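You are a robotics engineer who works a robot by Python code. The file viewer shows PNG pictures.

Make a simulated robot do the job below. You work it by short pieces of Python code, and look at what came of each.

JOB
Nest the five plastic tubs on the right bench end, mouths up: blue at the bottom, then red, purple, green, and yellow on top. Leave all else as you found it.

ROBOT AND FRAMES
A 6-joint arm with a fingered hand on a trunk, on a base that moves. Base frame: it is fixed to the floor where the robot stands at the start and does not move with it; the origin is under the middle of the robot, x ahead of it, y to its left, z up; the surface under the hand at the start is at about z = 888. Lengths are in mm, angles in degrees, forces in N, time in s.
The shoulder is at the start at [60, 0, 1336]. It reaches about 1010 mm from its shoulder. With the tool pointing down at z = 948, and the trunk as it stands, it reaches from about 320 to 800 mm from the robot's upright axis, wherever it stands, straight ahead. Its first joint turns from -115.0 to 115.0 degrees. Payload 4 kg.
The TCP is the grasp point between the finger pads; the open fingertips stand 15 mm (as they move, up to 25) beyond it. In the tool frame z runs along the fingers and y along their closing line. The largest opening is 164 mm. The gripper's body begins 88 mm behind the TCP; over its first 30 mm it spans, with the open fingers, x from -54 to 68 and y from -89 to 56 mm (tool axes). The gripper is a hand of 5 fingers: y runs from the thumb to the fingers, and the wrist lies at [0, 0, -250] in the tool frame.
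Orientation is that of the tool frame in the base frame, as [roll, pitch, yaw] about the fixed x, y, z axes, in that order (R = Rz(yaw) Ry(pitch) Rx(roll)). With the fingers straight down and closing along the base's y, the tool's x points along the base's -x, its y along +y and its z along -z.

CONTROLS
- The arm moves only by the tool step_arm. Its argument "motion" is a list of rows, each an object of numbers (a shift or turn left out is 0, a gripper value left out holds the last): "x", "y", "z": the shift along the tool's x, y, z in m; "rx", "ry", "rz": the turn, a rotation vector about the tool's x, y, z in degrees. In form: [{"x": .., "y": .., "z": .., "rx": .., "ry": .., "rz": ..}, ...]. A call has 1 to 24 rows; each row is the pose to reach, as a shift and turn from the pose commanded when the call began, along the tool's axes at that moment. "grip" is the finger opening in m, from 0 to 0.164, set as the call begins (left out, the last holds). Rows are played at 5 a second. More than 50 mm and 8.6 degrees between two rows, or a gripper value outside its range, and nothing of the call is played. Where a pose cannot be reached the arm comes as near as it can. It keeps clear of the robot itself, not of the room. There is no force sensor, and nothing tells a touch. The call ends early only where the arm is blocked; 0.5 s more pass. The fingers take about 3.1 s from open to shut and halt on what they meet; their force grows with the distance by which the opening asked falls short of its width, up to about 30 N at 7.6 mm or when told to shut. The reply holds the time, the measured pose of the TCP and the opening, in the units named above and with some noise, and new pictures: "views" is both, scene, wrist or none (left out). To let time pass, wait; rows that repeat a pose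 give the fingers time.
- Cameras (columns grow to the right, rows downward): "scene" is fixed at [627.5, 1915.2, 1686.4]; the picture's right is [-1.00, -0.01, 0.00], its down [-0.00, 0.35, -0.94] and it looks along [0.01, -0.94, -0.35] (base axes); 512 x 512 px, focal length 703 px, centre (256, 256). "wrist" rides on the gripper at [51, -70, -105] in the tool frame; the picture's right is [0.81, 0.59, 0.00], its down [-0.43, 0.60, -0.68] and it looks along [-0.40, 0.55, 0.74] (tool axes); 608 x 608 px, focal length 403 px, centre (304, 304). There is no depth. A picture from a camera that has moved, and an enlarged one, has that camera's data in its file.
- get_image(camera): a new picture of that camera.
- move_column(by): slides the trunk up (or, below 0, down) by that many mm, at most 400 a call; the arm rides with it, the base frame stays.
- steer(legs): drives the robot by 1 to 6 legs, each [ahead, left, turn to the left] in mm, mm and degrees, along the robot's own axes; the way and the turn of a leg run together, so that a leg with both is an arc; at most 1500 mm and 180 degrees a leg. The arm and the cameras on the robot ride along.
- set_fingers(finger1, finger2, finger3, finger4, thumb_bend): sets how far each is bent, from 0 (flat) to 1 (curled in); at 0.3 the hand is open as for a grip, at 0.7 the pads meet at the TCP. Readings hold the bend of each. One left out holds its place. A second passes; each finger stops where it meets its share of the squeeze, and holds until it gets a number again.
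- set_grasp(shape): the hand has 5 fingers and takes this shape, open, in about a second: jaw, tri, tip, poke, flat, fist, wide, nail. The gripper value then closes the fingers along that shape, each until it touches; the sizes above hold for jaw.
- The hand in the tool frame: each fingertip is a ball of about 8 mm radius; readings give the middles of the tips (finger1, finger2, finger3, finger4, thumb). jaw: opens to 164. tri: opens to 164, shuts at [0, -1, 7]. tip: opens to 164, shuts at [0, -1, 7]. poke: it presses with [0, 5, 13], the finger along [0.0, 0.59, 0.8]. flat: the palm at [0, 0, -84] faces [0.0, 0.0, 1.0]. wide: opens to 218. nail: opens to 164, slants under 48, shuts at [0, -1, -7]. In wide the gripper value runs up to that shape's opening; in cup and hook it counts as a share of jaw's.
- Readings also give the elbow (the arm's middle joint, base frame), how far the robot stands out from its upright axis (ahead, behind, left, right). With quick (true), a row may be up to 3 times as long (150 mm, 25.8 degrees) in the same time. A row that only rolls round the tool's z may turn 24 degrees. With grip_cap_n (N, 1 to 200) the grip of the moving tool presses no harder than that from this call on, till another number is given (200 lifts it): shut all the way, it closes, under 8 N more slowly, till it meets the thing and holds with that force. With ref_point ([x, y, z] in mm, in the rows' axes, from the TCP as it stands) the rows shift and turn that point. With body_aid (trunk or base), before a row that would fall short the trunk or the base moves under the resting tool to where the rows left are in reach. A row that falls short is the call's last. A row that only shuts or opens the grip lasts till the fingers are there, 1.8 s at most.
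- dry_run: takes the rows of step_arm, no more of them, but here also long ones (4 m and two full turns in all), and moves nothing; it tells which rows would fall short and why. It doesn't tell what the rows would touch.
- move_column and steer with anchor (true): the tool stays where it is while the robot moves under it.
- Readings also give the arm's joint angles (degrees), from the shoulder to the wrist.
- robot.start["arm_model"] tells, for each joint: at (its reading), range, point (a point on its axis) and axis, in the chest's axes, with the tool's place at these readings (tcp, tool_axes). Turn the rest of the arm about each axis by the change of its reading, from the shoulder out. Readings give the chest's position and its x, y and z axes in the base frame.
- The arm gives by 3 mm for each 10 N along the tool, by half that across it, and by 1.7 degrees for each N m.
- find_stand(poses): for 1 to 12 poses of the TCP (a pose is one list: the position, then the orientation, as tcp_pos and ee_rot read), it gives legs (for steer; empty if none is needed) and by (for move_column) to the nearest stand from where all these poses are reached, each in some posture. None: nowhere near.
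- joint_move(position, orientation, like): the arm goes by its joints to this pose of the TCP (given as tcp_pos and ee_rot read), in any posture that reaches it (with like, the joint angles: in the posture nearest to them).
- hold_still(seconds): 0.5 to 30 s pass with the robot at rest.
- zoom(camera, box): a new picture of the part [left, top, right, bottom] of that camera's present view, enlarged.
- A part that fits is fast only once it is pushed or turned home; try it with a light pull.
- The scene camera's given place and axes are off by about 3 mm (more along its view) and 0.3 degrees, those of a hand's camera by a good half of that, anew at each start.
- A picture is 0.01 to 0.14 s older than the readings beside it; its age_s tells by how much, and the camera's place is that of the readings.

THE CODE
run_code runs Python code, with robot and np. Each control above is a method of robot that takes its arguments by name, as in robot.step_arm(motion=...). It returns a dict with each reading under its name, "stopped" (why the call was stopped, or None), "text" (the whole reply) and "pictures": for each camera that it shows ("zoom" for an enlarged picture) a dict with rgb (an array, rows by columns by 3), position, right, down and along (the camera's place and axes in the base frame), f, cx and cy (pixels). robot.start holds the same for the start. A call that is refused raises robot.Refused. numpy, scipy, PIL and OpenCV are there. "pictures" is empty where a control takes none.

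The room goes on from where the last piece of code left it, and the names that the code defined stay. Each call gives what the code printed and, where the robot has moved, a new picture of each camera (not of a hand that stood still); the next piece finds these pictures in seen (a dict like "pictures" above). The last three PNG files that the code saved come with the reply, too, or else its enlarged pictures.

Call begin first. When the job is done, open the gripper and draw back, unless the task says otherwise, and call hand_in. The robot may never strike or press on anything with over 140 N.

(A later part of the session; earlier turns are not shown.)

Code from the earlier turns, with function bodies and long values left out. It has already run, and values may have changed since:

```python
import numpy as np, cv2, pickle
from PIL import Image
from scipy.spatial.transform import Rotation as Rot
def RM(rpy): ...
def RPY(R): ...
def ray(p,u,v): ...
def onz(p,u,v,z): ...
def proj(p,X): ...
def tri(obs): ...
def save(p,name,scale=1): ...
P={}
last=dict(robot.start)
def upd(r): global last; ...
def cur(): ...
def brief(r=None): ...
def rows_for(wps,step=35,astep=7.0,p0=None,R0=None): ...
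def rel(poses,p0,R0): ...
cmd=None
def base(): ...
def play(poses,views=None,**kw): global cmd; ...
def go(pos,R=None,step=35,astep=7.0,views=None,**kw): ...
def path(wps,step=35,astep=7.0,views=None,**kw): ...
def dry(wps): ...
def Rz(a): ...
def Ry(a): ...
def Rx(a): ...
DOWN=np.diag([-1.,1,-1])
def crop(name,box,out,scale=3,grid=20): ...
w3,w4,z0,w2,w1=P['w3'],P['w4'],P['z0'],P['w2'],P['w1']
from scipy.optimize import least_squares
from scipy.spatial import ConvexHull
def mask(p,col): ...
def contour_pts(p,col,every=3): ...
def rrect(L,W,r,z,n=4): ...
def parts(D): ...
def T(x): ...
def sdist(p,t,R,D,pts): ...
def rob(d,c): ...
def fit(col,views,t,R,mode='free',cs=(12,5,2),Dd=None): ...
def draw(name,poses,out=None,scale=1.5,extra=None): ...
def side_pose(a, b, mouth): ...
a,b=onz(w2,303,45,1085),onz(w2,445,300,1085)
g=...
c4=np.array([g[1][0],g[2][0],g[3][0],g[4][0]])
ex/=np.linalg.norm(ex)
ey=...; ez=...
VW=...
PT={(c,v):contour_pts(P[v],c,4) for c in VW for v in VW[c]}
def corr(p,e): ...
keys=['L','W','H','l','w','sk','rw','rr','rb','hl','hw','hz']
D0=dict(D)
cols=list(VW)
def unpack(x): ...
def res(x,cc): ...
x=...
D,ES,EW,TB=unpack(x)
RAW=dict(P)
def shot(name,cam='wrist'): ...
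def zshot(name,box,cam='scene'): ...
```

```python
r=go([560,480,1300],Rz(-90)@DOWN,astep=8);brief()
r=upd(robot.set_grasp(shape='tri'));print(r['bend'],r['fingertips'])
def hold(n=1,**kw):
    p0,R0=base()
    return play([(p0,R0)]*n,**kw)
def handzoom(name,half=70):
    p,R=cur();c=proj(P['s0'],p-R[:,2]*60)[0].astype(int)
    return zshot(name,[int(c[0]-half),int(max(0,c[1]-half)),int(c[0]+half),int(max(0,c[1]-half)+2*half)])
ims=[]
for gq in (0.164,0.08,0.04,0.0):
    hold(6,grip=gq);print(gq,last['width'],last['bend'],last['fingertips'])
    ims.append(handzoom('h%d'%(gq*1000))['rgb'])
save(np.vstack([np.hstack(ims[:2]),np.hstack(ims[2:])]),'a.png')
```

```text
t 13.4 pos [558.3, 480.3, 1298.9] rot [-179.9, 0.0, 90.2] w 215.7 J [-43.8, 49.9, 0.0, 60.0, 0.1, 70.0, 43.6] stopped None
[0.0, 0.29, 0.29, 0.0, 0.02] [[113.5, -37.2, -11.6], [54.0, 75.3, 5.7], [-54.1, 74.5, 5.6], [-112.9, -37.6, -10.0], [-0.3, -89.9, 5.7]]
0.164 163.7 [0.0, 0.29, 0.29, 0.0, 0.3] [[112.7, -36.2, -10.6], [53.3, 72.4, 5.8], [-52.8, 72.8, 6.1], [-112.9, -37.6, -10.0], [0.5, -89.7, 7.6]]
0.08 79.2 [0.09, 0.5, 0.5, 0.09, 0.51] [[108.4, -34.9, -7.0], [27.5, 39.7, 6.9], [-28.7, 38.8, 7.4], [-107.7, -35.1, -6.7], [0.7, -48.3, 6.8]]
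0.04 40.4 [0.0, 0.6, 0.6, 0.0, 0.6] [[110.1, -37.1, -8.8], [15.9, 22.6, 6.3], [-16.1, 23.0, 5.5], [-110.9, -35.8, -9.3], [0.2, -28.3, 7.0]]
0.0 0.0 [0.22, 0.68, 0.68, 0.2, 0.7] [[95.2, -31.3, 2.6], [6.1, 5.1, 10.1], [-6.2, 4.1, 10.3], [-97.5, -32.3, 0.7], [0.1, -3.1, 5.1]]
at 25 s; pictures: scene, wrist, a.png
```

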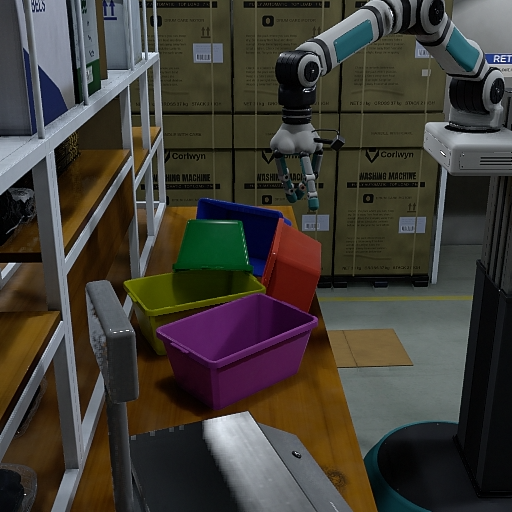

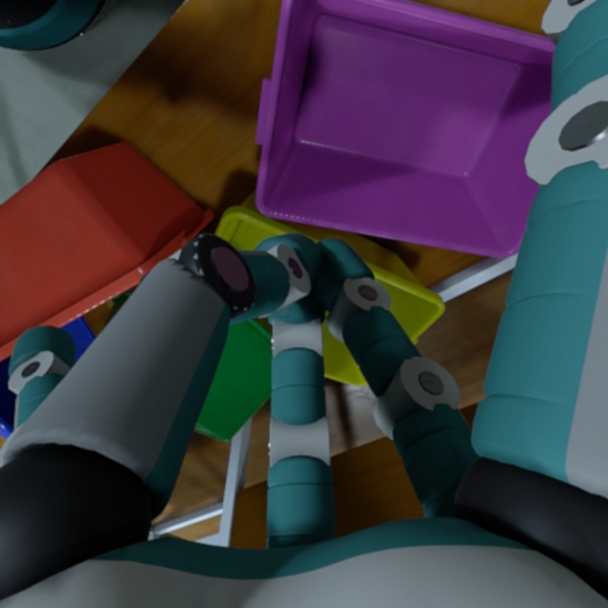

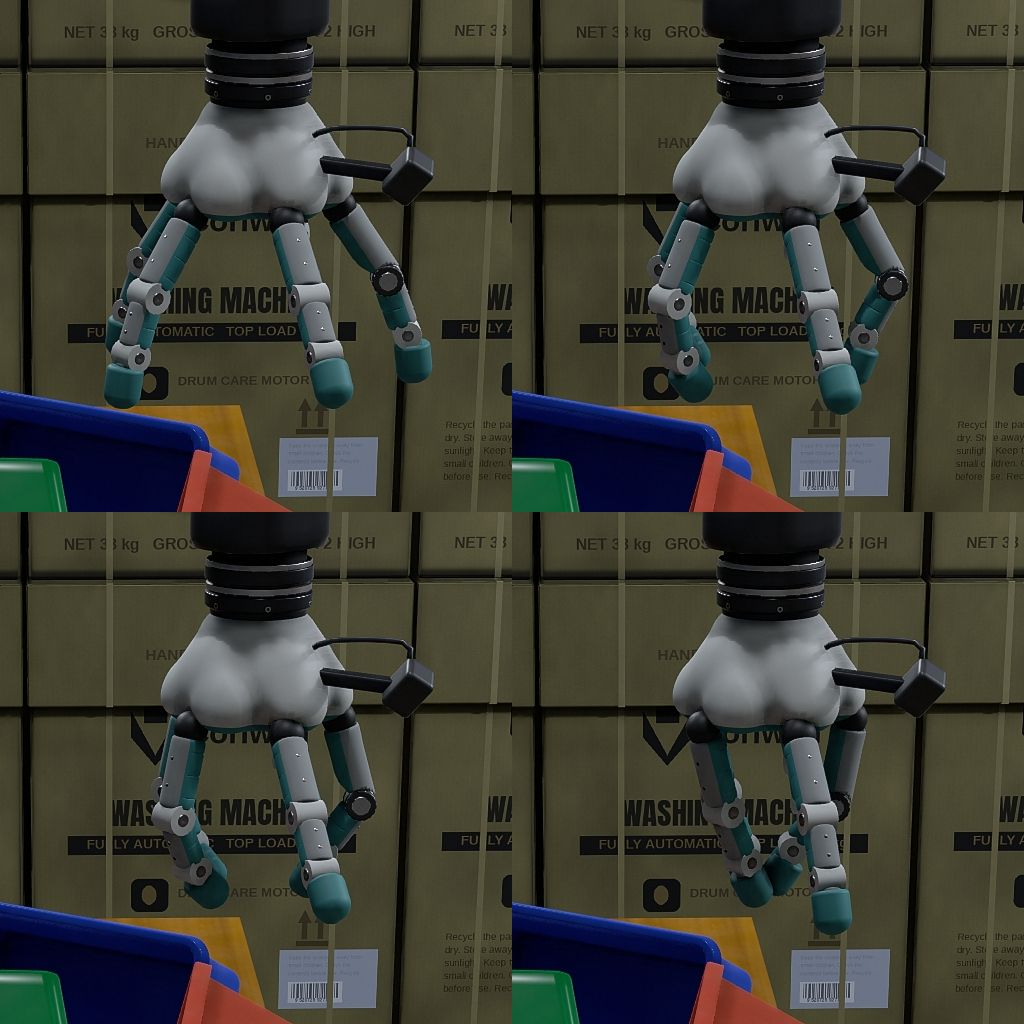

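```python
AM=robot.start['arm_model'];JI=[0,1,3,4,5,6]
AP=np.array(AM['point']);AA=np.array(AM['axis']);A0=np.array(AM['at']);AR=np.array(AM['range'])
def chest():
    return np.array(last['chest position']),np.array(last['chest axes']).T
def fk(q,ch=None):
    cp,cR=ch or chest()
    R=np.eye(3);t=np.zeros(3);pts=[]
    for k,j in enumerate(JI):
        pts.append(R@AP[j]+t)
        Rj=Rot.from_rotvec(AA[j]/np.linalg.norm(AA[j])*np.radians(q[k]-A0[j])).as_matrix()
        t=t+R@(AP[j]-Rj@AP[j]);R=R@Rj
    p=R@np.array(AM['tcp'])+t;Rt=R@np.array(AM['tool_axes']).T
    return cR@p+cp,cR@Rt,np.array(pts)@cR.T+cp
def qnow(): return np.array(last['joint angles'])[JI]
def ik(p,R,q0,ch=None):
    def f(q):
        pp,RR,_=fk(q,ch);return np.r_[pp-p,Rot.from_matrix(R.T@RR).as_rotvec()*300,(q-q0)*0.01]
    lo,hi=AR[JI,0],AR[JI,1]
    s=least_squares(f,np.clip(q0,lo+.01,hi-.01),bounds=(lo,hi),max_nfev=30)
    return s.x,np.linalg.norm(s.fun[:6])
print(fk(qnow())[0],RPY(fk(qnow())[1]),last['tcp_pos'],last['ee_rot'],fk(qnow())[2][2],last['elbow'])
def mkchest(x,y,h,z): return np.array([x,y,z],float),Rz(h)
def check(wps,ch=None,q0=None,start=None,verbose=True):
    q=qnow() if q0 is None else np.array(q0,float); pa,Ra=start or base(); ok=True;worst=1e9
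    for i,(p,R) in enumerate(wps):
        em=0;dq=0;mg=1e9
        for pp,RR in rows_for([(p,R)],60,10,pa,Ra):
            q2,e=ik(pp,RR,q,ch);em=max(em,e);dq=max(dq,abs(q2-q).max());q=q2
            mg=min(mg,np.min(np.minimum(q-AR[JI,0],AR[JI,1]-q)))
        pa,Ra=np.array(p,float),R;worst=min(worst,mg)
        if verbose:print(i,np.array(p),'q',q,'err %.1f dq %.0f margin %.0f'%(em,dq,mg),'wrist',fk(q,ch)[2][4])
        ok&=em<2
    return ok,q,worst
# hand as spheres (tool frame); r = radius of the tips from the axis
def hand_spheres(rs):
    S=[]
    for a,r_ in zip((-18,54,126,198,270),rs):
        e=np.array([np.cos(np.radians(a)),np.sin(np.radians(a)),0])
        kn=np.interp(r_,[8,28,48,90,117],[40,56,66,72,80]);dj=np.interp(r_,[8,28,48,90,117],[19,38,55,86,104])
        zt=np.interp(r_,[90,117],[7,-11])
        J=[(45,-88,11),(kn,-42+min(0,zt-7)*.5,11),(dj,zt-19,10),(r_,zt,8.5)]
        for A,B in zip(J[:-1],J[1:]):
            for s in np.linspace(0,1,4):
                v=np.array(A)*(1-s)+np.array(B)*s;S.append([*(e*v[0]+[0,0,v[1]]),v[2]])
    for a in range(0,360,45): S.append([33*np.cos(np.radians(a)),33*np.sin(np.radians(a)),-108,24])
    S+=[[0,0,-150,38],[0,0,-190,45],[0,0,-250,60],[54,-74,-112,22]]
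    return np.array(S)
def tub_cloud(st=8):
    o=[]
    for z in np.arange(0,D['H']+1,D['H']/16):
        s=z/D['H'];V=rrect(D['l']+(D['L']-14-D['l'])*s,D['w']+(D['W']-14-D['w'])*s,6,z)
        o.append(V)
    o+= [rrect(D['L'],D['W'],D['rr'],z) for z in (D['H'],D['H']-7,D['H']-14)]
    pts=[]
    for V in o:
        for a,b in zip(V,np.roll(V,-1,0)):
            n=max(1,int(np.linalg.norm(b-a)/st));pts+=[a+(b-a)*i/n for i in range(n)]
    pts+=[[x,y,0] for x in np.arange(-116,117,st) for y in np.arange(-64,65,st)]
    pts+=[[s*160,y,131] for s in(1,-1) for y in np.arange(-28,29,7)]
    return np.array(pts)
from scipy.spatial import cKDTree
CL=tub_cloud();KD=cKDTree(CL)
def clear_hand(p,R,rs,tubs=None):
    S=hand_spheres(rs);X=S[:,:3]@R.T+p;o={}
    for c,(t,Rt) in (tubs or TB).items(): o[c]=round(float((KD.query((X-t)@Rt)[0]-S[:,3]).min()))
    o['bench']=round(float(np.where(X[:,0]+S[:,3]>475-0.041*X[:,1],X[:,2]-S[:,3]-888,999).min()))
    o['shelf']=round(float((980-0.045*X[:,1]-X[:,0]-S[:,3]).min()))
    return o
def clear_tub(t,R,me):
    X=CL[::2]@R.T+t;o={}
    for c,(tt,Rt) in TB.items():
        if c!=me:o[c]=round(float(KD.query((X-tt)@Rt)[0].min()))
    o['bench']=round(float(X[:,2].min()-888));o['shelf']=round(float((980-0.045*X[:,1]-X[:,0]).min()))
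    return o
def wall_grasp(s,lean=20,depth=33,x=0):
    th=np.radians(11.3+lean);z=-np.array([0,s*np.sin(th),np.cos(th)]);y=np.array([0,-s*np.cos(th),np.sin(th)])
    h=D['H']-depth;tip=np.array([x,s*(67+27*h/135),h])
    return tip-7*z,np.c_[np.cross(y,z),y,z]
def mul(A,B): return A[0]+A[1]@B[0],A[1]@B[1]
def inv(A): return -A[1].T@A[0],A[1].T
def back(A,d): return A[0]-A[1][:,2]*d,A[1]
def shift(A,v): return A[0]+np.array(v,float),A[1]
sb=1 if TB['blue'][1][2,1]>0 else -1
G=wall_grasp(sb);gp=mul(TB['blue'],G);print(gp[0],gp[1][:,2],gp[1][:,1],RPY(gp[1]))
for d in (100,50,0):print(clear_hand(*back(gp,d),[48]*5))
```

```text
[ 556.1  480.2 1300. ] [-180.     0.    90.2] [557.8, 479.9, 1298.5] [-179.9, 0.0, 90.2] [ 272.5  208.8 1653.1] [271.1, 206.5, 1655.2]
[ 687.4 -178.1 1072.8] [-0.4 -0.6 -0.7] [ 0.4  0.6 -0.7] [-136.3    0.1  148.6]
{'purple': 423, 'yellow': 230, 'blue': 59, 'red': 132, 'green': 95, 'bench': 217, 'shelf': 106}
{'purple': 421, 'yellow': 242, 'blue': 16, 'red': 118, 'green': 80, 'bench': 181, 'shelf': 125}
{'purple': 420, 'yellow': 251, 'blue': 5, 'red': 110, 'green': 73, 'bench': 144, 'shelf': 144}
at 25 s; pictures: none, as the robot has not moved
```

```python
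def upright(x,y,z,out_dir,s):
    # tub upright, with the wall of side s facing the direction out_dir (deg)
    return np.array([x,y,z],float),Rz(out_dir-90*s)
STK=(710,-430);OUT=182.3
tgt=upright(*STK,888,OUT,sb);pl=mul(tgt,G);print(pl[0],pl[1][:,2])
midT=upright(690,-400,980,225,sb)
wps=[(np.array([640,100,1320.]),Rz(-31)@DOWN),shift(back(gp,110),[0,0,60]),back(gp,110),gp,shift(gp,[-20,-40,70]),mul(midT,G),shift(pl,[0,0,60]),pl,back(pl,100)]
for z in (1456,1400,1340):
    print(z);check(wps,mkchest(3,0,0,z))
```

```text
[ 619.  -433.7  996. ] [ 0.5  0.  -0.9]
1456
0 [ 640.  100. 1320.] q [ -9.8  31.5  88.3   0.   60.2 -49.3] err 0.0 dq 14 margin 14 wrist [ 640.   100.1 1570. ]
1 [ 726.9 -113.2 1212.3] q [ -2.3  65.7  54.5 -36.   81.  -45.9] err 43.9 dq 11 margin 0 wrist [ 767.3   28.5 1398.2]
2 [ 726.9 -113.2 1152.3] q [ -2.4  73.7  48.  -35.8  81.  -45. ] err 36.7 dq 8 margin 0 wrist [ 774.5   29.7 1340. ]
3 [ 687.4 -178.1 1072.8] q [  2.5  84.2  40.6 -37.8  81.  -46.4] err 20.4 dq 6 margin 0 wrist [ 769.6  -30.7 1255.3]
4 [ 667.4 -218.1 1142.8] q [  5.8  72.4  53.2 -39.3  79.8 -48.1] err 0.5 dq 7 margin 0 wrist [ 757.2  -70.4 1323.5]
5 [ 625.6 -464.4 1088. ] q [  49.7   83.7   34.4   33.7   68.6 -109.1] err 0.0 dq 15 margin 11 wrist [ 533.8 -556.2 1301.7]
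6 [ 619.  -433.7 1056. ] q [ 45.7  65.5  77.2  57.8  27.1 -98.3] err 0.0 dq 14 margin 23 wrist [ 489.3 -438.8 1269.7]
7 [ 619.  -433.7  996. ] q [  45.7   73.7   71.3   61.9   25.9 -102.9] err 0.0 dq 8 margin 55 wrist [ 489.3 -438.8 1209.7]
8 [ 567.1 -435.7 1081.5] q [  49.6   58.5   87.5   62.3   27.4 -106.9] err 0.0 dq 9 margin 54 wrist [ 437.3 -440.9 1295.1]
1400
0 [ 640.  100. 1320.] q [ -9.8  28.2  85.1   0.   66.8 -49.2] err 0.0 dq 14 margin 8 wrist [ 640.   100.1 1570. ]
1 [ 726.9 -113.2 1212.3] q [ -2.2  58.7  59.3 -36.2  81.  -47.2] err 53.8 dq 8 margin 0 wrist [ 757.4   27.  1395.9]
2 [ 726.9 -113.2 1152.3] q [ -2.3  66.2  54.1 -36.   81.  -45.9] err 43.3 dq 7 margin 0 wrist [ 767.9   28.6 1338.3]
3 [ 687.4 -178.1 1072.8] q [  2.5  75.6  48.8 -37.8  81.  -46.7] err 24.9 dq 5 margin 0 wrist [ 767.5  -30.9 1255.3]
4 [ 667.4 -218.1 1142.8] q [  5.8  65.3  58.  -39.2  81.  -49.6] err 5.0 dq 5 margin 0 wrist [ 753.7  -70.5 1323.9]
5 [ 625.6 -464.4 1088. ] q [  49.7   75.9   40.9   33.5   69.7 -108.4] err 0.0 dq 12 margin 8 wrist [ 533.8 -556.2 1301.7]
6 [ 619.  -433.7 1056. ] q [ 45.7  58.5  81.   52.9  28.9 -92.8] err 0.0 dq 12 margin 21 wrist [ 489.3 -438.8 1269.7]
7 [ 619.  -433.7  996. ] q [ 45.7  66.1  76.8  58.2  27.  -98.7] err 0.0 dq 8 margin 54 wrist [ 489.3 -438.8 1209.7]
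8 [ 567.1 -435.7 1081.5] q [ 49.6  51.5  90.5  56.1  29.4 -99.8] err 0.0 dq 7 margin 52 wrist [ 437.3 -440.9 1295.1]
1340
0 [ 640.  100. 1320.] q [ -9.8  25.7  80.    0.   74.3 -49.2] err 0.0 dq 14 margin 1 wrist [ 640.   100.1 1570. ]
1 [ 726.9 -113.2 1212.3] q [ -2.1  51.8  63.4 -36.5  81.  -49. ] err 67.1 dq 8 margin 0 wrist [ 744.4   24.9 1392.1]
2 [ 726.9 -113.2 1152.3] q [ -2.2  58.7  59.3 -36.2  81.  -47.2] err 53.8 dq 7 margin 0 wrist [ 757.4   27.  1335.9]
3 [ 687.4 -178.1 1072.8] q [  2.6  67.   56.  -37.9  81.  -47.6] err 33.4 dq 4 margin 0 wrist [ 760.7  -31.4 1255.6]
4 [ 667.4 -218.1 1142.8] q [  6.   57.4  63.6 -39.3  81.  -51.1] err 13.6 dq 5 margin 0 wrist [ 742.2  -70.8 1324.2]
5 [ 625.6 -464.4 1088. ] q [  49.7   69.5   44.1   32.9   72.3 -106.5] err 0.0 dq 11 margin 4 wrist [ 533.8 -556.2 1301.7]
6 [ 619.  -433.7 1056. ] q [ 45.7  51.7  83.5  47.3  31.7 -86.2] err 0.0 dq 11 margin 18 wrist [ 489.3 -438.8 1269.7]
7 [ 619.  -433.7  996. ] q [ 45.7  58.5  81.   52.9  28.9 -92.8] err 0.0 dq 7 margin 52 wrist [ 489.3 -438.8 1209.7]
8 [ 567.1 -435.7 1081.5] q [ 49.5  44.7  92.3  49.5  32.4 -92.1] err 0.0 dq 7 margin 49 wrist [ 437.4 -440.9 1295.1]
at 25 s; pictures: none, as the robot has not moved
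```

```python
for (x,y) in ((120,0),(120,80),(120,160)):
    print(x,y);check(wps,mkchest(x,y,0,1456),q0=[-9.8,31.5,88.3,0,60,-49],start=wps[0])
```

```text
120 0
0 [ 640.  100. 1320.] q [-12.2  15.1 112.7   0.   52.2 -46.9] err 0.0 dq 24 margin 29 wrist [ 640.   100.1 1570. ]
1 [ 726.9 -113.2 1212.3] q [ -3.1  54.5  76.8 -35.5  79.5 -39. ] err 0.0 dq 9 margin 2 wrist [ 816.7   34.6 1392.9]
2 [ 726.9 -113.2 1152.3] q [ -3.1  61.1  74.3 -36.   76.1 -36.5] err 0.0 dq 7 margin 5 wrist [ 816.7   34.6 1332.9]
3 [ 687.4 -178.1 1072.8] q [  2.9  66.1  79.4 -41.8  65.9 -33. ] err 0.0 dq 5 margin 10 wrist [ 777.2  -30.4 1253.4]
4 [ 667.4 -218.1 1142.8] q [  7.   55.3  88.3 -43.7  65.6 -36.3] err 0.0 dq 6 margin 15 wrist [ 757.2  -70.4 1323.4]
5 [ 625.6 -464.4 1088. ] q [  57.4   68.    65.9   36.1   59.3 -124.9] err 0.0 dq 18 margin 22 wrist [ 533.7 -556.2 1301.6]
6 [ 619.  -433.7 1056. ] q [  54.7   57.8   95.1   72.4   27.1 -123.1] err 0.0 dq 11 margin 29 wrist [ 489.2 -438.8 1269.7]
7 [ 619.  -433.7  996. ] q [  54.7   66.2   89.9   78.5   26.3 -130. ] err 0.0 dq 8 margin 42 wrist [ 489.2 -438.8 1209.6]
8 [ 567.1 -435.7 1081.5] q [  59.6   52.1  102.4   72.    28.7 -127.7] err 0.0 dq 7 margin 42 wrist [ 437.3 -440.9 1295.1]
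120 80
0 [ 640.  100. 1320.] q [ -2.4  13.7 114.7   0.   51.7 -56.6] err 0.0 dq 26 margin 29 wrist [ 640.   100.1 1570. ]
1 [ 726.9 -113.2 1212.3] q [  4.1  54.6  76.6 -39.3  76.3 -43.5] err 0.0 dq 10 margin 5 wrist [ 816.7   34.6 1392.9]
2 [ 726.9 -113.2 1152.3] q [  4.1  61.2  74.1 -40.   73.1 -40.7] err 0.0 dq 7 margin 8 wrist [ 816.7   34.6 1332.9]
3 [ 687.4 -178.1 1072.8] q [ 10.5  67.2  76.9 -46.   63.9 -37.5] err 0.0 dq 5 margin 13 wrist [ 777.2  -30.4 1253.4]
4 [ 667.4 -218.1 1142.8] q [ 14.6  57.   84.7 -47.6  63.7 -41.4] err 0.0 dq 5 margin 17 wrist [ 757.2  -70.4 1323.5]
5 [ 625.6 -464.4 1088. ] q [  60.8   83.3   35.2   31.3   73.6 -118.1] err 0.0 dq 20 margin 7 wrist [ 533.7 -556.2 1301.7]
6 [ 619.  -433.7 1056. ] q [  59.1   64.6   79.3   56.3   33.2 -108.9] err 0.0 dq 13 margin 17 wrist [ 489.3 -438.8 1269.7]
7 [ 619.  -433.7  996. ] q [  59.1   72.7   73.6   59.5   31.9 -112.7] err 0.0 dq 8 margin 49 wrist [ 489.3 -438.8 1209.7]
8 [ 567.1 -435.7 1081.5] q [  63.6   58.7   86.9   56.9   34.4 -114.1] err 0.0 dq 7 margin 47 wrist [ 437.3 -440.9 1295.1]
120 160
0 [ 640.  100. 1320.] q [  7.4  14.2 114.    0.   51.9 -66.4] err 0.0 dq 26 margin 29 wrist [ 640.  100. 1570.]
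1 [ 726.9 -113.2 1212.3] q [ 11.1  56.2  73.5 -42.5  73.9 -48.6] err 0.0 dq 11 margin 7 wrist [ 816.7   34.6 1392.9]
2 [ 726.9 -113.2 1152.3] q [ 11.1  62.8  70.9 -43.4  71.  -45.8] err 0.0 dq 7 margin 10 wrist [ 816.7   34.6 1332.9]
3 [ 687.4 -178.1 1072.8] q [ 17.7  69.6  71.5 -49.1  62.7 -43.3] err 0.0 dq 4 margin 14 wrist [ 777.2  -30.4 1253.5]
4 [ 667.4 -218.1 1142.8] q [ 21.7  60.1  78.2 -50.3  62.5 -47.6] err 0.0 dq 5 margin 19 wrist [ 757.2  -70.4 1323.5]
5 [ 625.6 -464.4 1088. ] q [  63.6   94.8   11.8   29.8   80.1 -114.2] err 41.3 dq 29 margin 1 wrist [ 510.6 -508.6 1311.1]
6 [ 619.  -433.7 1056. ] q [ 62.6  74.5  57.9  44.2  42.3 -97. ] err 23.6 dq 24 margin 3 wrist [ 489.3 -438.8 1269.7]
7 [ 619.  -433.7  996. ] q [ 62.6  83.3  50.2  45.   41.6 -98.1] err 0.0 dq 9 margin 39 wrist [ 489.3 -438.8 1209.7]
8 [ 567.1 -435.7 1081.5] q [  66.7   67.9   67.2   45.7   42.6 -102.8] err 0.0 dq 10 margin 38 wrist [ 437.3 -440.9 1295.1]
at 25 s; pictures: none, as the robot has not moved
```

```python
def shape(s):
    return upd(robot.set_grasp(shape=s))
def steer(legs,**k):
    global cmd
    cmd=None
    r=upd(robot.steer(legs=legs,**k));print('base',r['robot x, y, heading'],'chest',r['chest position'],r['stopped']);return r
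def column(by,**k):
    global cmd
    cmd=None
    r=upd(robot.move_column(by=by,**k));print('chest',r['chest position'],r['stopped']);return r
shape('jaw')
go([540,60,1320],Rz(-31)@DOWN,astep=8,step=45);brief()
steer([[120,50,0]]);brief()
check(wps[1:4])
```

```text
t 28.3 pos [538.4, 58.3, 1323.3] rot [-179.9, 0.2, 149.0] w 163.5 J [-6.9, 15.6, 0.0, 111.2, -0.1, 52.9, -52.1] stopped None
base [120.8, 51.3, 0.0] chest [122.7, 52.5, 1455.7] None
t 30.2 pos [659.8, 107.8, 1322.7] rot [-179.8, 0.3, 148.9] w 163.5 J [-7.0, 15.6, 0.0, 111.3, -0.2, 52.9, -51.9] stopped None
0 [ 726.9 -113.2 1212.3] q [  1.5  53.9  77.7 -38.   77.  -41.7] err 0.0 dq 9 margin 4 wrist [ 816.7   34.6 1392.9]
1 [ 726.9 -113.2 1152.3] q [  1.5  60.5  75.2 -38.6  73.7 -39. ] err 0.0 dq 7 margin 7 wrist [ 816.7   34.6 1332.9]
2 [ 687.4 -178.1 1072.8] q [  7.8  66.2  78.8 -44.7  64.2 -35.6] err 0.0 dq 5 margin 12 wrist [ 777.2  -30.4 1253.4]
at 30 s; pictures: scene, wrist
```

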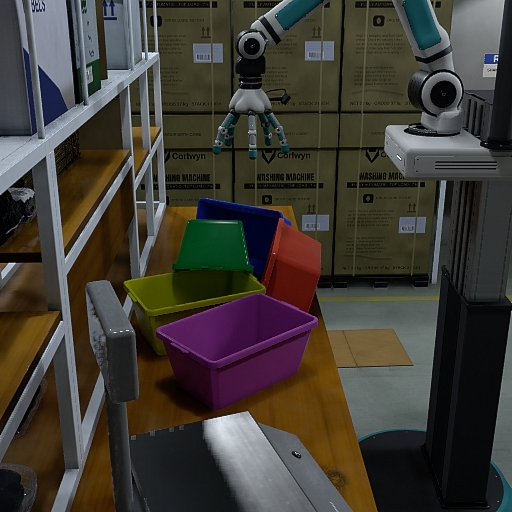

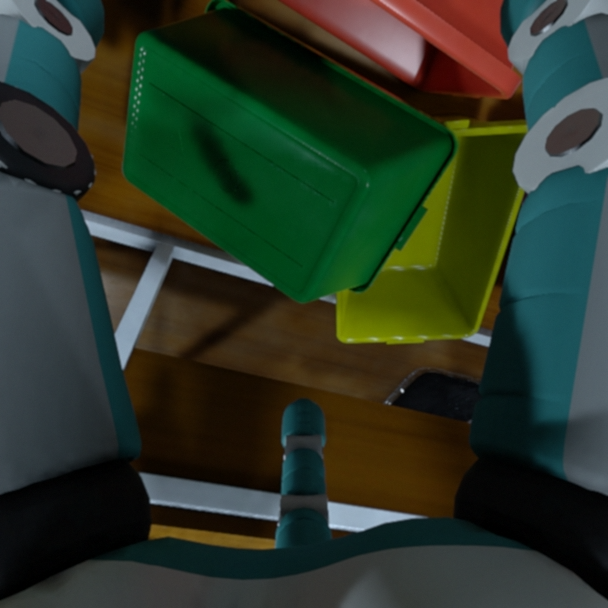

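```python
path(wps[1:3],grip=0.085);brief()
hold(2);print(last['fingertips'])
shot('w5');draw('w5',[TB['blue']],'a.png');zshot('z3',[160,100,340,280]);draw('z3',[TB['blue']],'b.png',extra=[cur()[0]]);
```

```text
t 32.6 pos [724.4, -110.6, 1152.3] rot [-136.1, 0.0, 148.5] w 83.4 J [1.2, 59.8, 0.0, 76.6, -38.6, 73.6, -38.4] stopped None
[[47.8, -16.4, 6.1], [29.4, 40.1, 6.0], [-29.1, 41.6, 5.4], [-47.5, -15.9, 6.4], [0.2, -51.7, 6.7]]
at 33 s; pictures: scene, wrist, a.png, b.png
```

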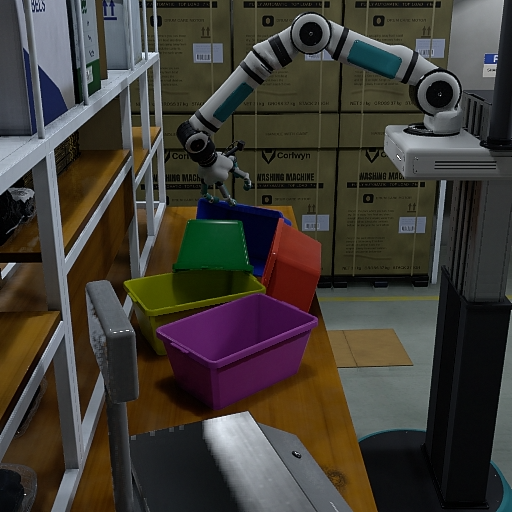

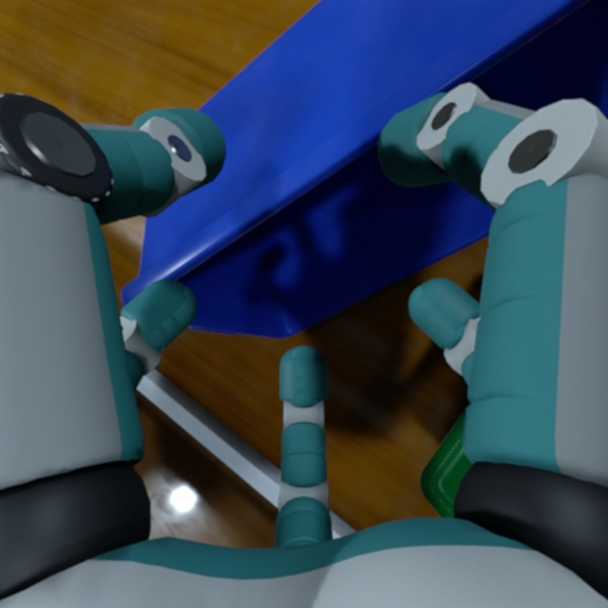

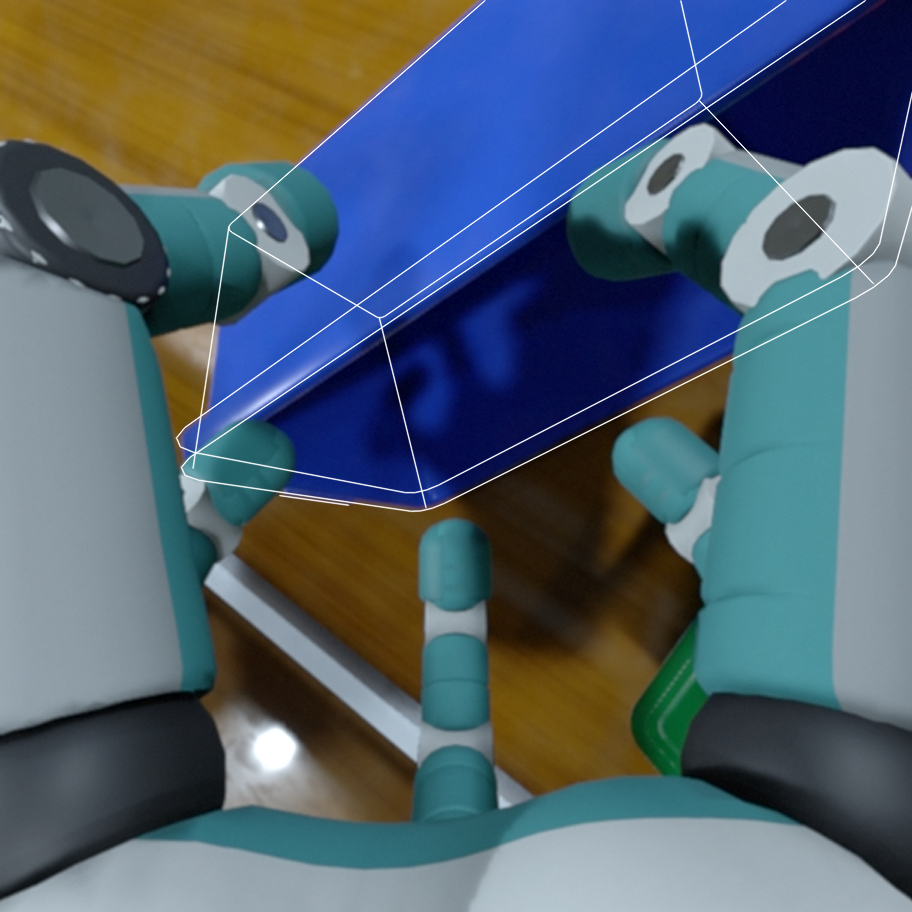

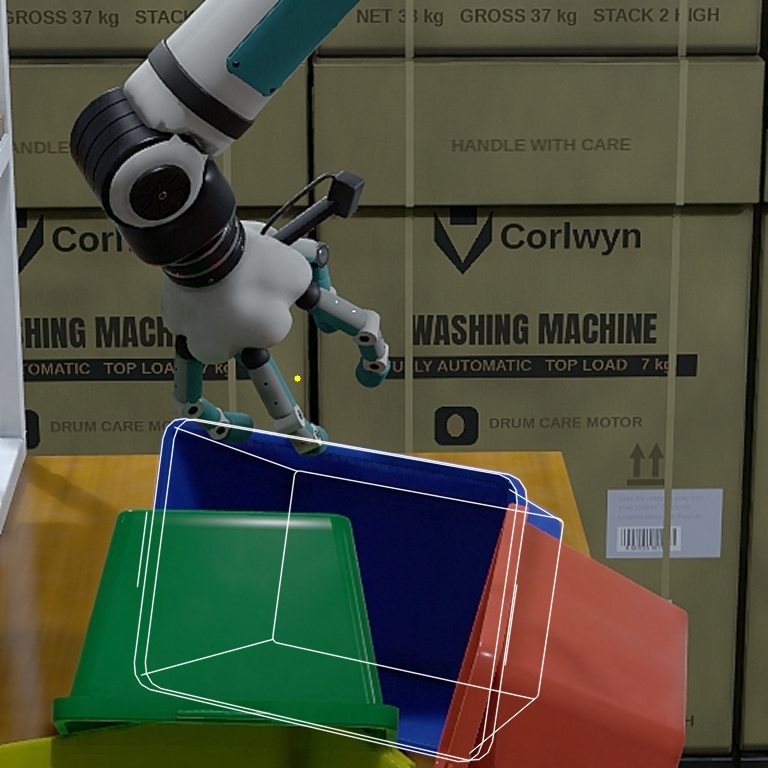

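```python
go(*gp,step=20);brief()
shot('w6');draw('w6',[TB['blue']],'a.png',1)
hold(10,grip=0.0);brief();print(last['bend'],last['fingertips'])
zshot('z3',[160,120,340,300]);draw('z3',[TB['blue']],'b.png',extra=[cur()[0]]);
```

```text
t 35.4 pos [687.4, -176.5, 1070.7] rot [-136.2, -0.1, 148.5] w 85.7 J [7.5, 66.0, 0.0, 79.3, -44.7, 64.1, -35.2] stopped None
t 41.0 pos [687.3, -177.7, 1074.3] rot [-135.1, 0.1, 148.7] w 0.1 J [7.3, 66.3, 0.0, 78.8, -45.3, 65.2, -34.9] stopped None
[0.67, 0.69, 0.69, 0.66, 0.7] [[9.0, -6.1, 7.5], [6.0, 10.0, 6.8], [-5.1, 8.9, 6.2], [-9.7, -5.3, 10.7], [0.4, -2.7, 4.6]]
at 41 s; pictures: scene, wrist, a.png, b.png
```

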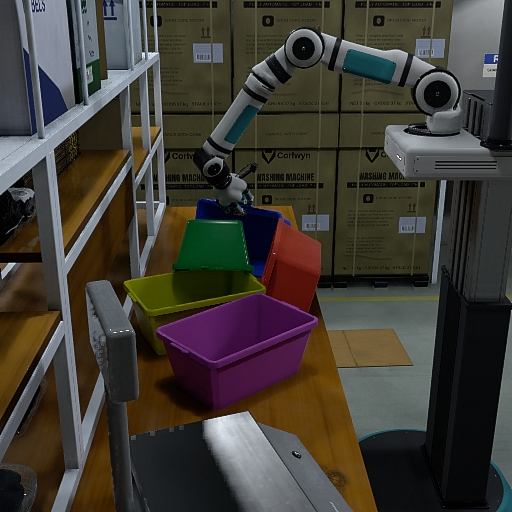

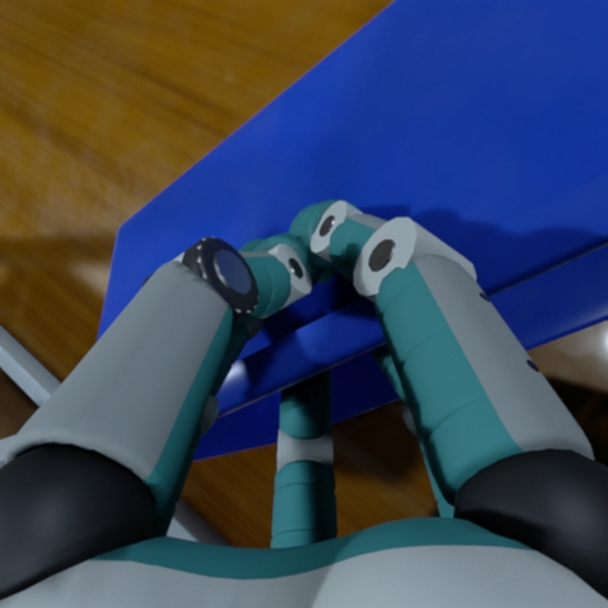

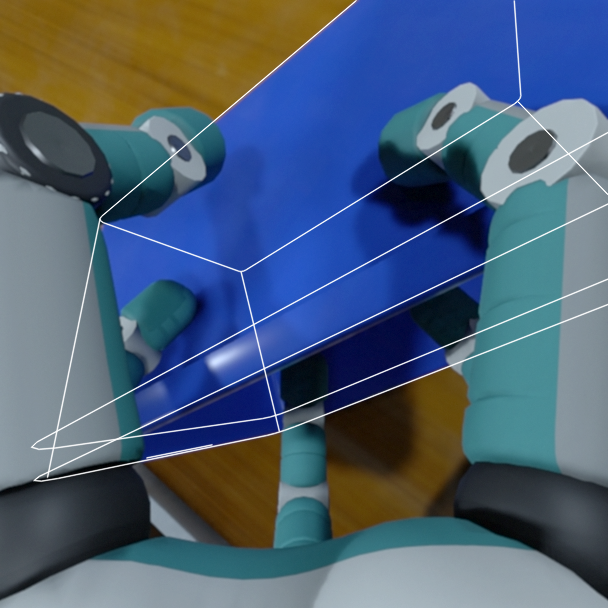

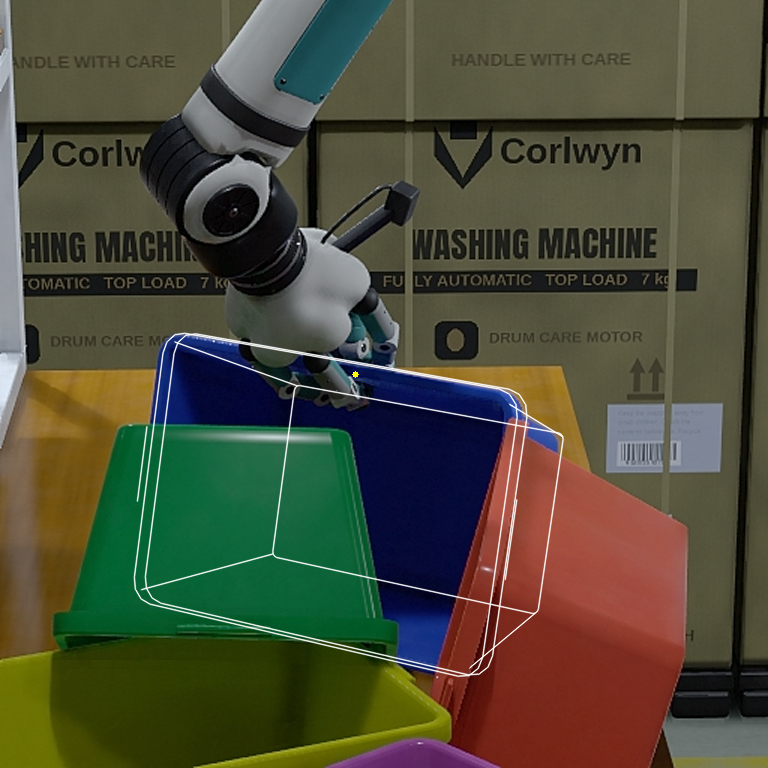

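```python
def measure(col,guess,name='m',out=True,views=('w','z'),half=110,**k):
    vs=[]
    if 'w' in views: vs.append(shot(name+'w'))
    if 'z' in views:
        c=proj(P['s0'],guess[0]+guess[1][:,2]*70)[0].astype(int)
        l=int(np.clip(c[0]-half,0,512-2*half));t=int(np.clip(c[1]-half,0,512-2*half))
        vs.append(zshot(name+'z',[l,t,l+2*half,t+2*half]))
    res=fit(col,vs,*guess,**k)
    if out:
        ims=[draw(v,[res],None,700/v['rgb'].shape[0]) for v in vs]
        Image.fromarray(np.hstack([i[:699,:699] for i in ims])).save('a.png')
    return res
def delta(A,B):
    return A[0]-B[0],np.degrees(Rot.from_matrix(A[1]@B[1].T).as_rotvec())
path([shift(gp,[0,-8,20]),shift(gp,[-10,-50,70])],step=15);brief();print(last['fingertips'])
nom=mul(cur(),inv(G));m=measure('blue',nom);print(delta(m,nom))
```

```text
t 42.9 pos [675.3, -226.6, 1141.8] rot [-136.3, 0.0, 148.5] w 0.1 J [12.4, 56.7, 0.0, 85.0, -46.3, 64.6, -40.4] stopped None
[[9.8, -3.7, 8.3], [6.0, 10.0, 6.8], [-5.1, 8.9, 6.2], [-9.2, -4.0, 9.2], [0.1, -2.3, 5.0]]
blue t [ 648.7 -274.  1010.7] rpy [ 64.1  -1.  149.9] inl 0.29 out 0.00
(array([ 15.6,  21.4, -15.2]), array([ 9.8, -4.7,  1.3]))
at 43 s; pictures: scene, wrist, a.png
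```

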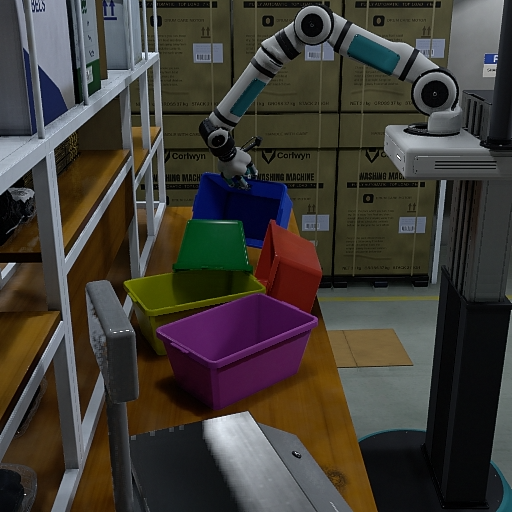

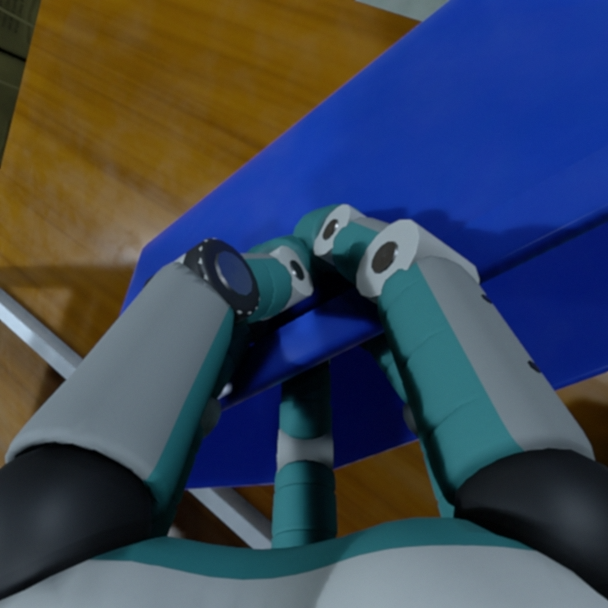

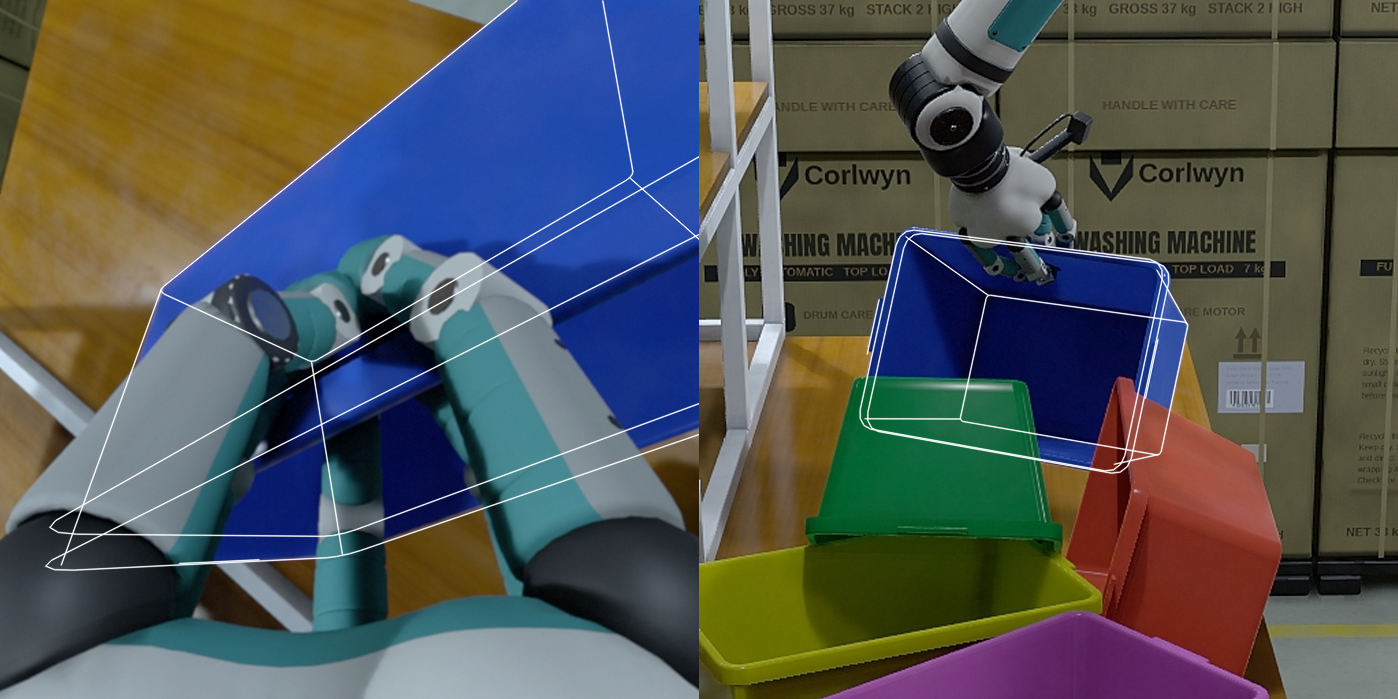

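```python
zshot('z4',[200,180,360,340])
m2=fit('red',['z4'],*TB['red'],mode='flat');print(delta(m2,TB['red']))
draw('z4',[m2],'a.png')
print((parts(D)[0][:16]@m2[1].T+m2[0])[[1,5,9,13]])
```

```text
red t [495.  126.1 955.4] rpy [74.9  0.2 91.7] inl 0.72 out 0.00
(array([9.1, 1.4, 0. ]), array([-0. , -0. ,  6.5]))
[[ 474.3  244.6 1018.6]
 [ 481.1    8.5 1020.7]
 [ 515.7    7.6  892.3]
 [ 508.9  243.7  890.1]]
at 43 s; pictures: a.png
```

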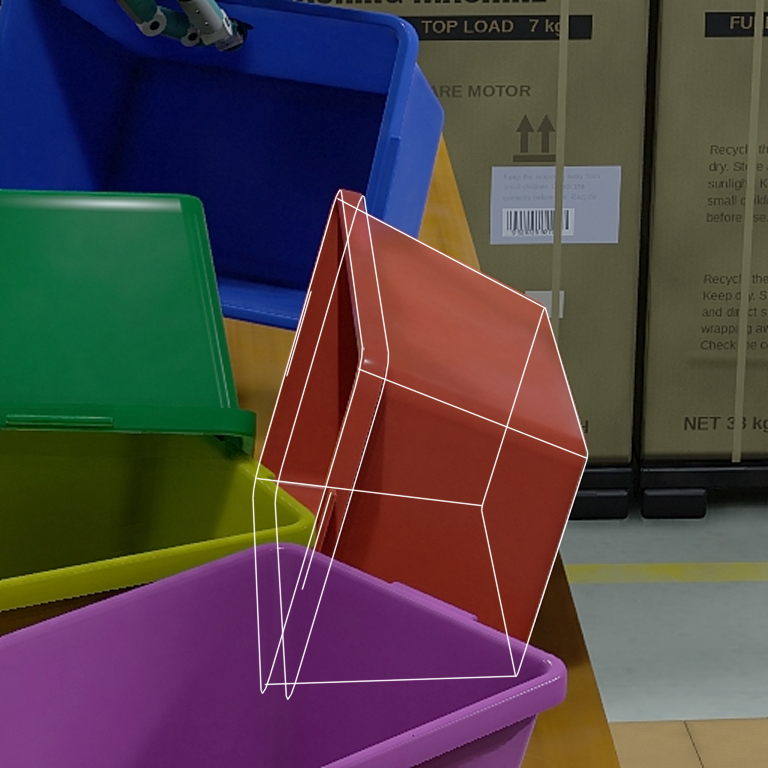

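```python
TB['red']=m2
Gb=mul(inv(m),cur())
STK=(710,-410)
tgt=upright(*STK,888,OUT,sb)
midT=(np.array([690,-370,1000.]),Rz(-20)@Rot.from_rotvec(Rot.from_matrix(upright(0,0,0,239,sb)[1]@m[1].T).as_rotvec()*0.6).as_matrix()@m[1])
w=[mul(midT,Gb),mul(shift(tgt,[0,0,70]),Gb)]
ok,_,_=check(w)
if ok:
    path(w,step=25,astep=5);brief();print(last['fingertips'])
    nom=mul(cur(),inv(Gb));m=measure('blue',nom);print(delta(m,nom))
```

```text
0 [ 658.4 -392.9 1136.5] q [ 40.9  57.7  71.5  -6.3  52.3 -74.9] err 0.0 dq 10 margin 22 wrist [ 677.3 -380.1 1385.4]
1 [ 615.7 -410.7 1064.1] q [ 53.2  58.   87.4  38.1  28.1 -86.9] err 0.0 dq 13 margin 34 wrist [ 528.6 -415.1 1298.4]
t 47.6 pos [615.0, -408.2, 1063.1] rot [159.7, -0.9, 90.9] w 0.1 J [53.0, 57.7, 0.0, 88.2, 38.5, 27.8, -87.2] stopped None
[[9.8, -2.0, 6.7], [4.3, 10.7, 8.6], [-7.0, 10.9, 7.6], [-8.7, -3.0, 10.8], [0.0, 1.4, 2.6]]
blue t [ 710.7 -363.3  925. ] rpy [ 2.9 17.6 85.1] inl 0.35 out 0.00
(array([  1.6,  43.9, -31.7]), array([-17.6,   3.1,  -7.7]))
at 48 s; pictures: scene, wrist, a.png
```

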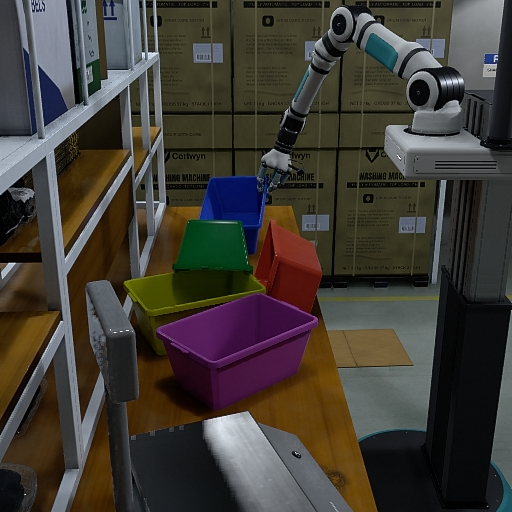

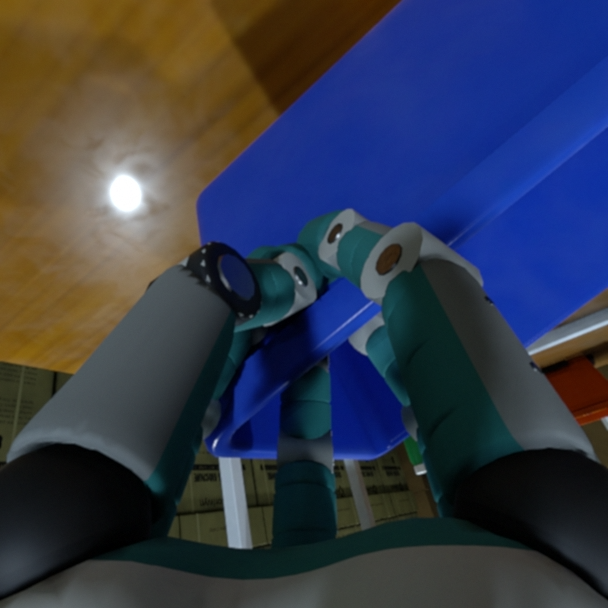

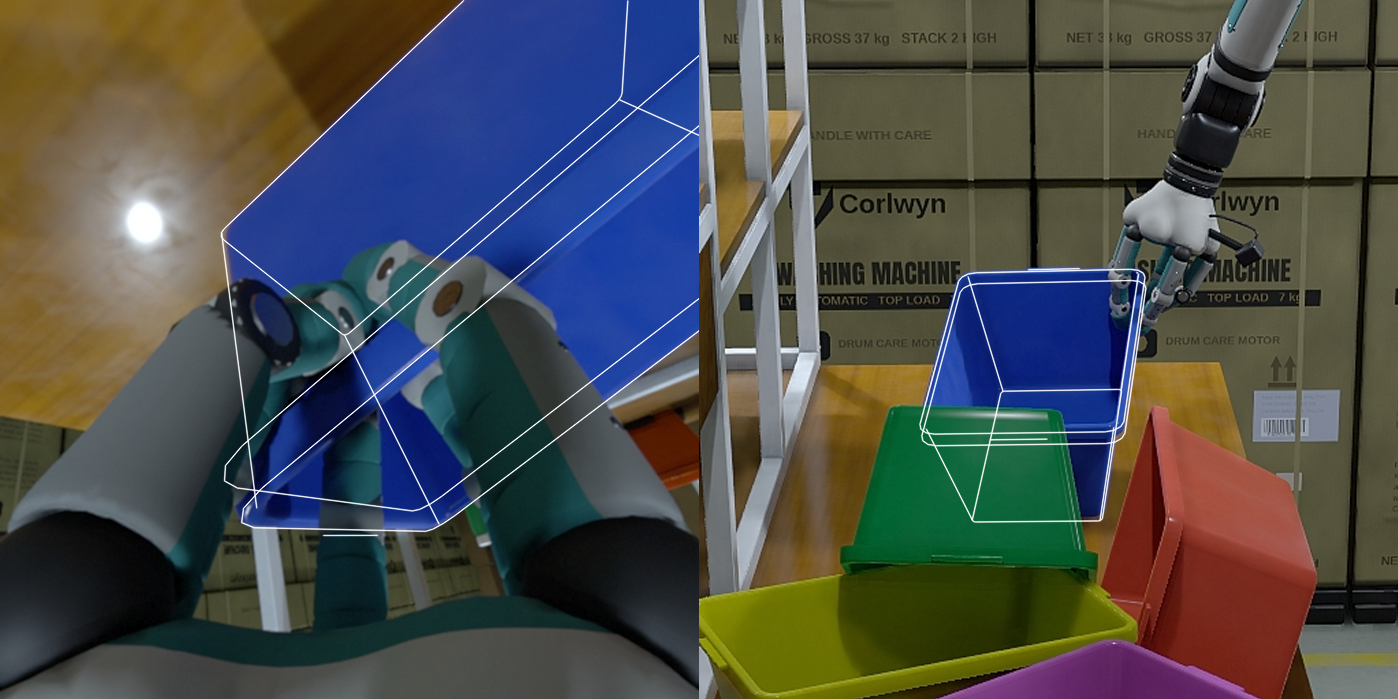

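```python
Gb=mul(inv(m),cur());print('grip in tub frame',Gb[0],Gb[1][:,2],Gb[1][:,1])
print(clear_tub(*m,'blue'))
hold(5);m3=measure('blue',m,out=False);print(delta(m3,m),last['fingertips'])
m=m3;Gb=mul(inv(m),cur())
tgt=(np.array([m[0][0],m[0][1]-8,889.]),Rz(RPY(m[1])[2]))
w=[mul(tgt,Gb)]
ok,_,_=check(w)
if ok:
    path(w,step=10,astep=3);brief();print(last['fingertips'])
    m=measure('blue',tgt);print(delta(m,tgt))
```

```text
grip in tub frame [-92.2  97.2 110.8] [ 0.3 -0.4 -0.9] [-0.  -0.9  0.4]
{'purple': 539, 'yellow': 340, 'red': 143, 'green': 141, 'bench': -2, 'shelf': 156}
blue t [ 710.5 -363.1  924.9] rpy [ 2.9 17.6 85.1] inl 0.35 out 0.00
(array([-0.1,  0.2, -0.1]), array([ 0.,  0., -0.])) [[9.8, -2.0, 6.7], [4.3, 11.0, 8.0], [-7.0, 10.9, 7.6], [-8.7, -3.0, 10.8], [0.2, 1.0, 3.7]]
0 [ 605.7 -454.7  999.8] q [ 60.8  79.8  56.5  38.6  54.3 -85. ] err 0.0 dq 18 margin 27 wrist [ 502.  -528.7 1214.8]
t 51.2 pos [605.2, -453.8, 999.1] rot [154.6, -18.1, 92.1] w 0.1 J [60.8, 79.3, 0.0, 57.6, 39.0, 53.9, -85.5] stopped None
[[9.8, -2.0, 6.7], [4.3, 11.0, 8.0], [-7.0, 10.9, 7.6], [-8.7, -3.0, 10.8], [-0.7, 1.2, 2.6]]
blue t [ 711.7 -372.3  886.9] rpy [ 0.   0.5 84. ] inl 0.33 out 0.00
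(array([ 1.2, -1.2, -2.1]), array([-0.5,  0.1, -1.1]))
at 51 s; pictures: scene, wrist, a.png
```

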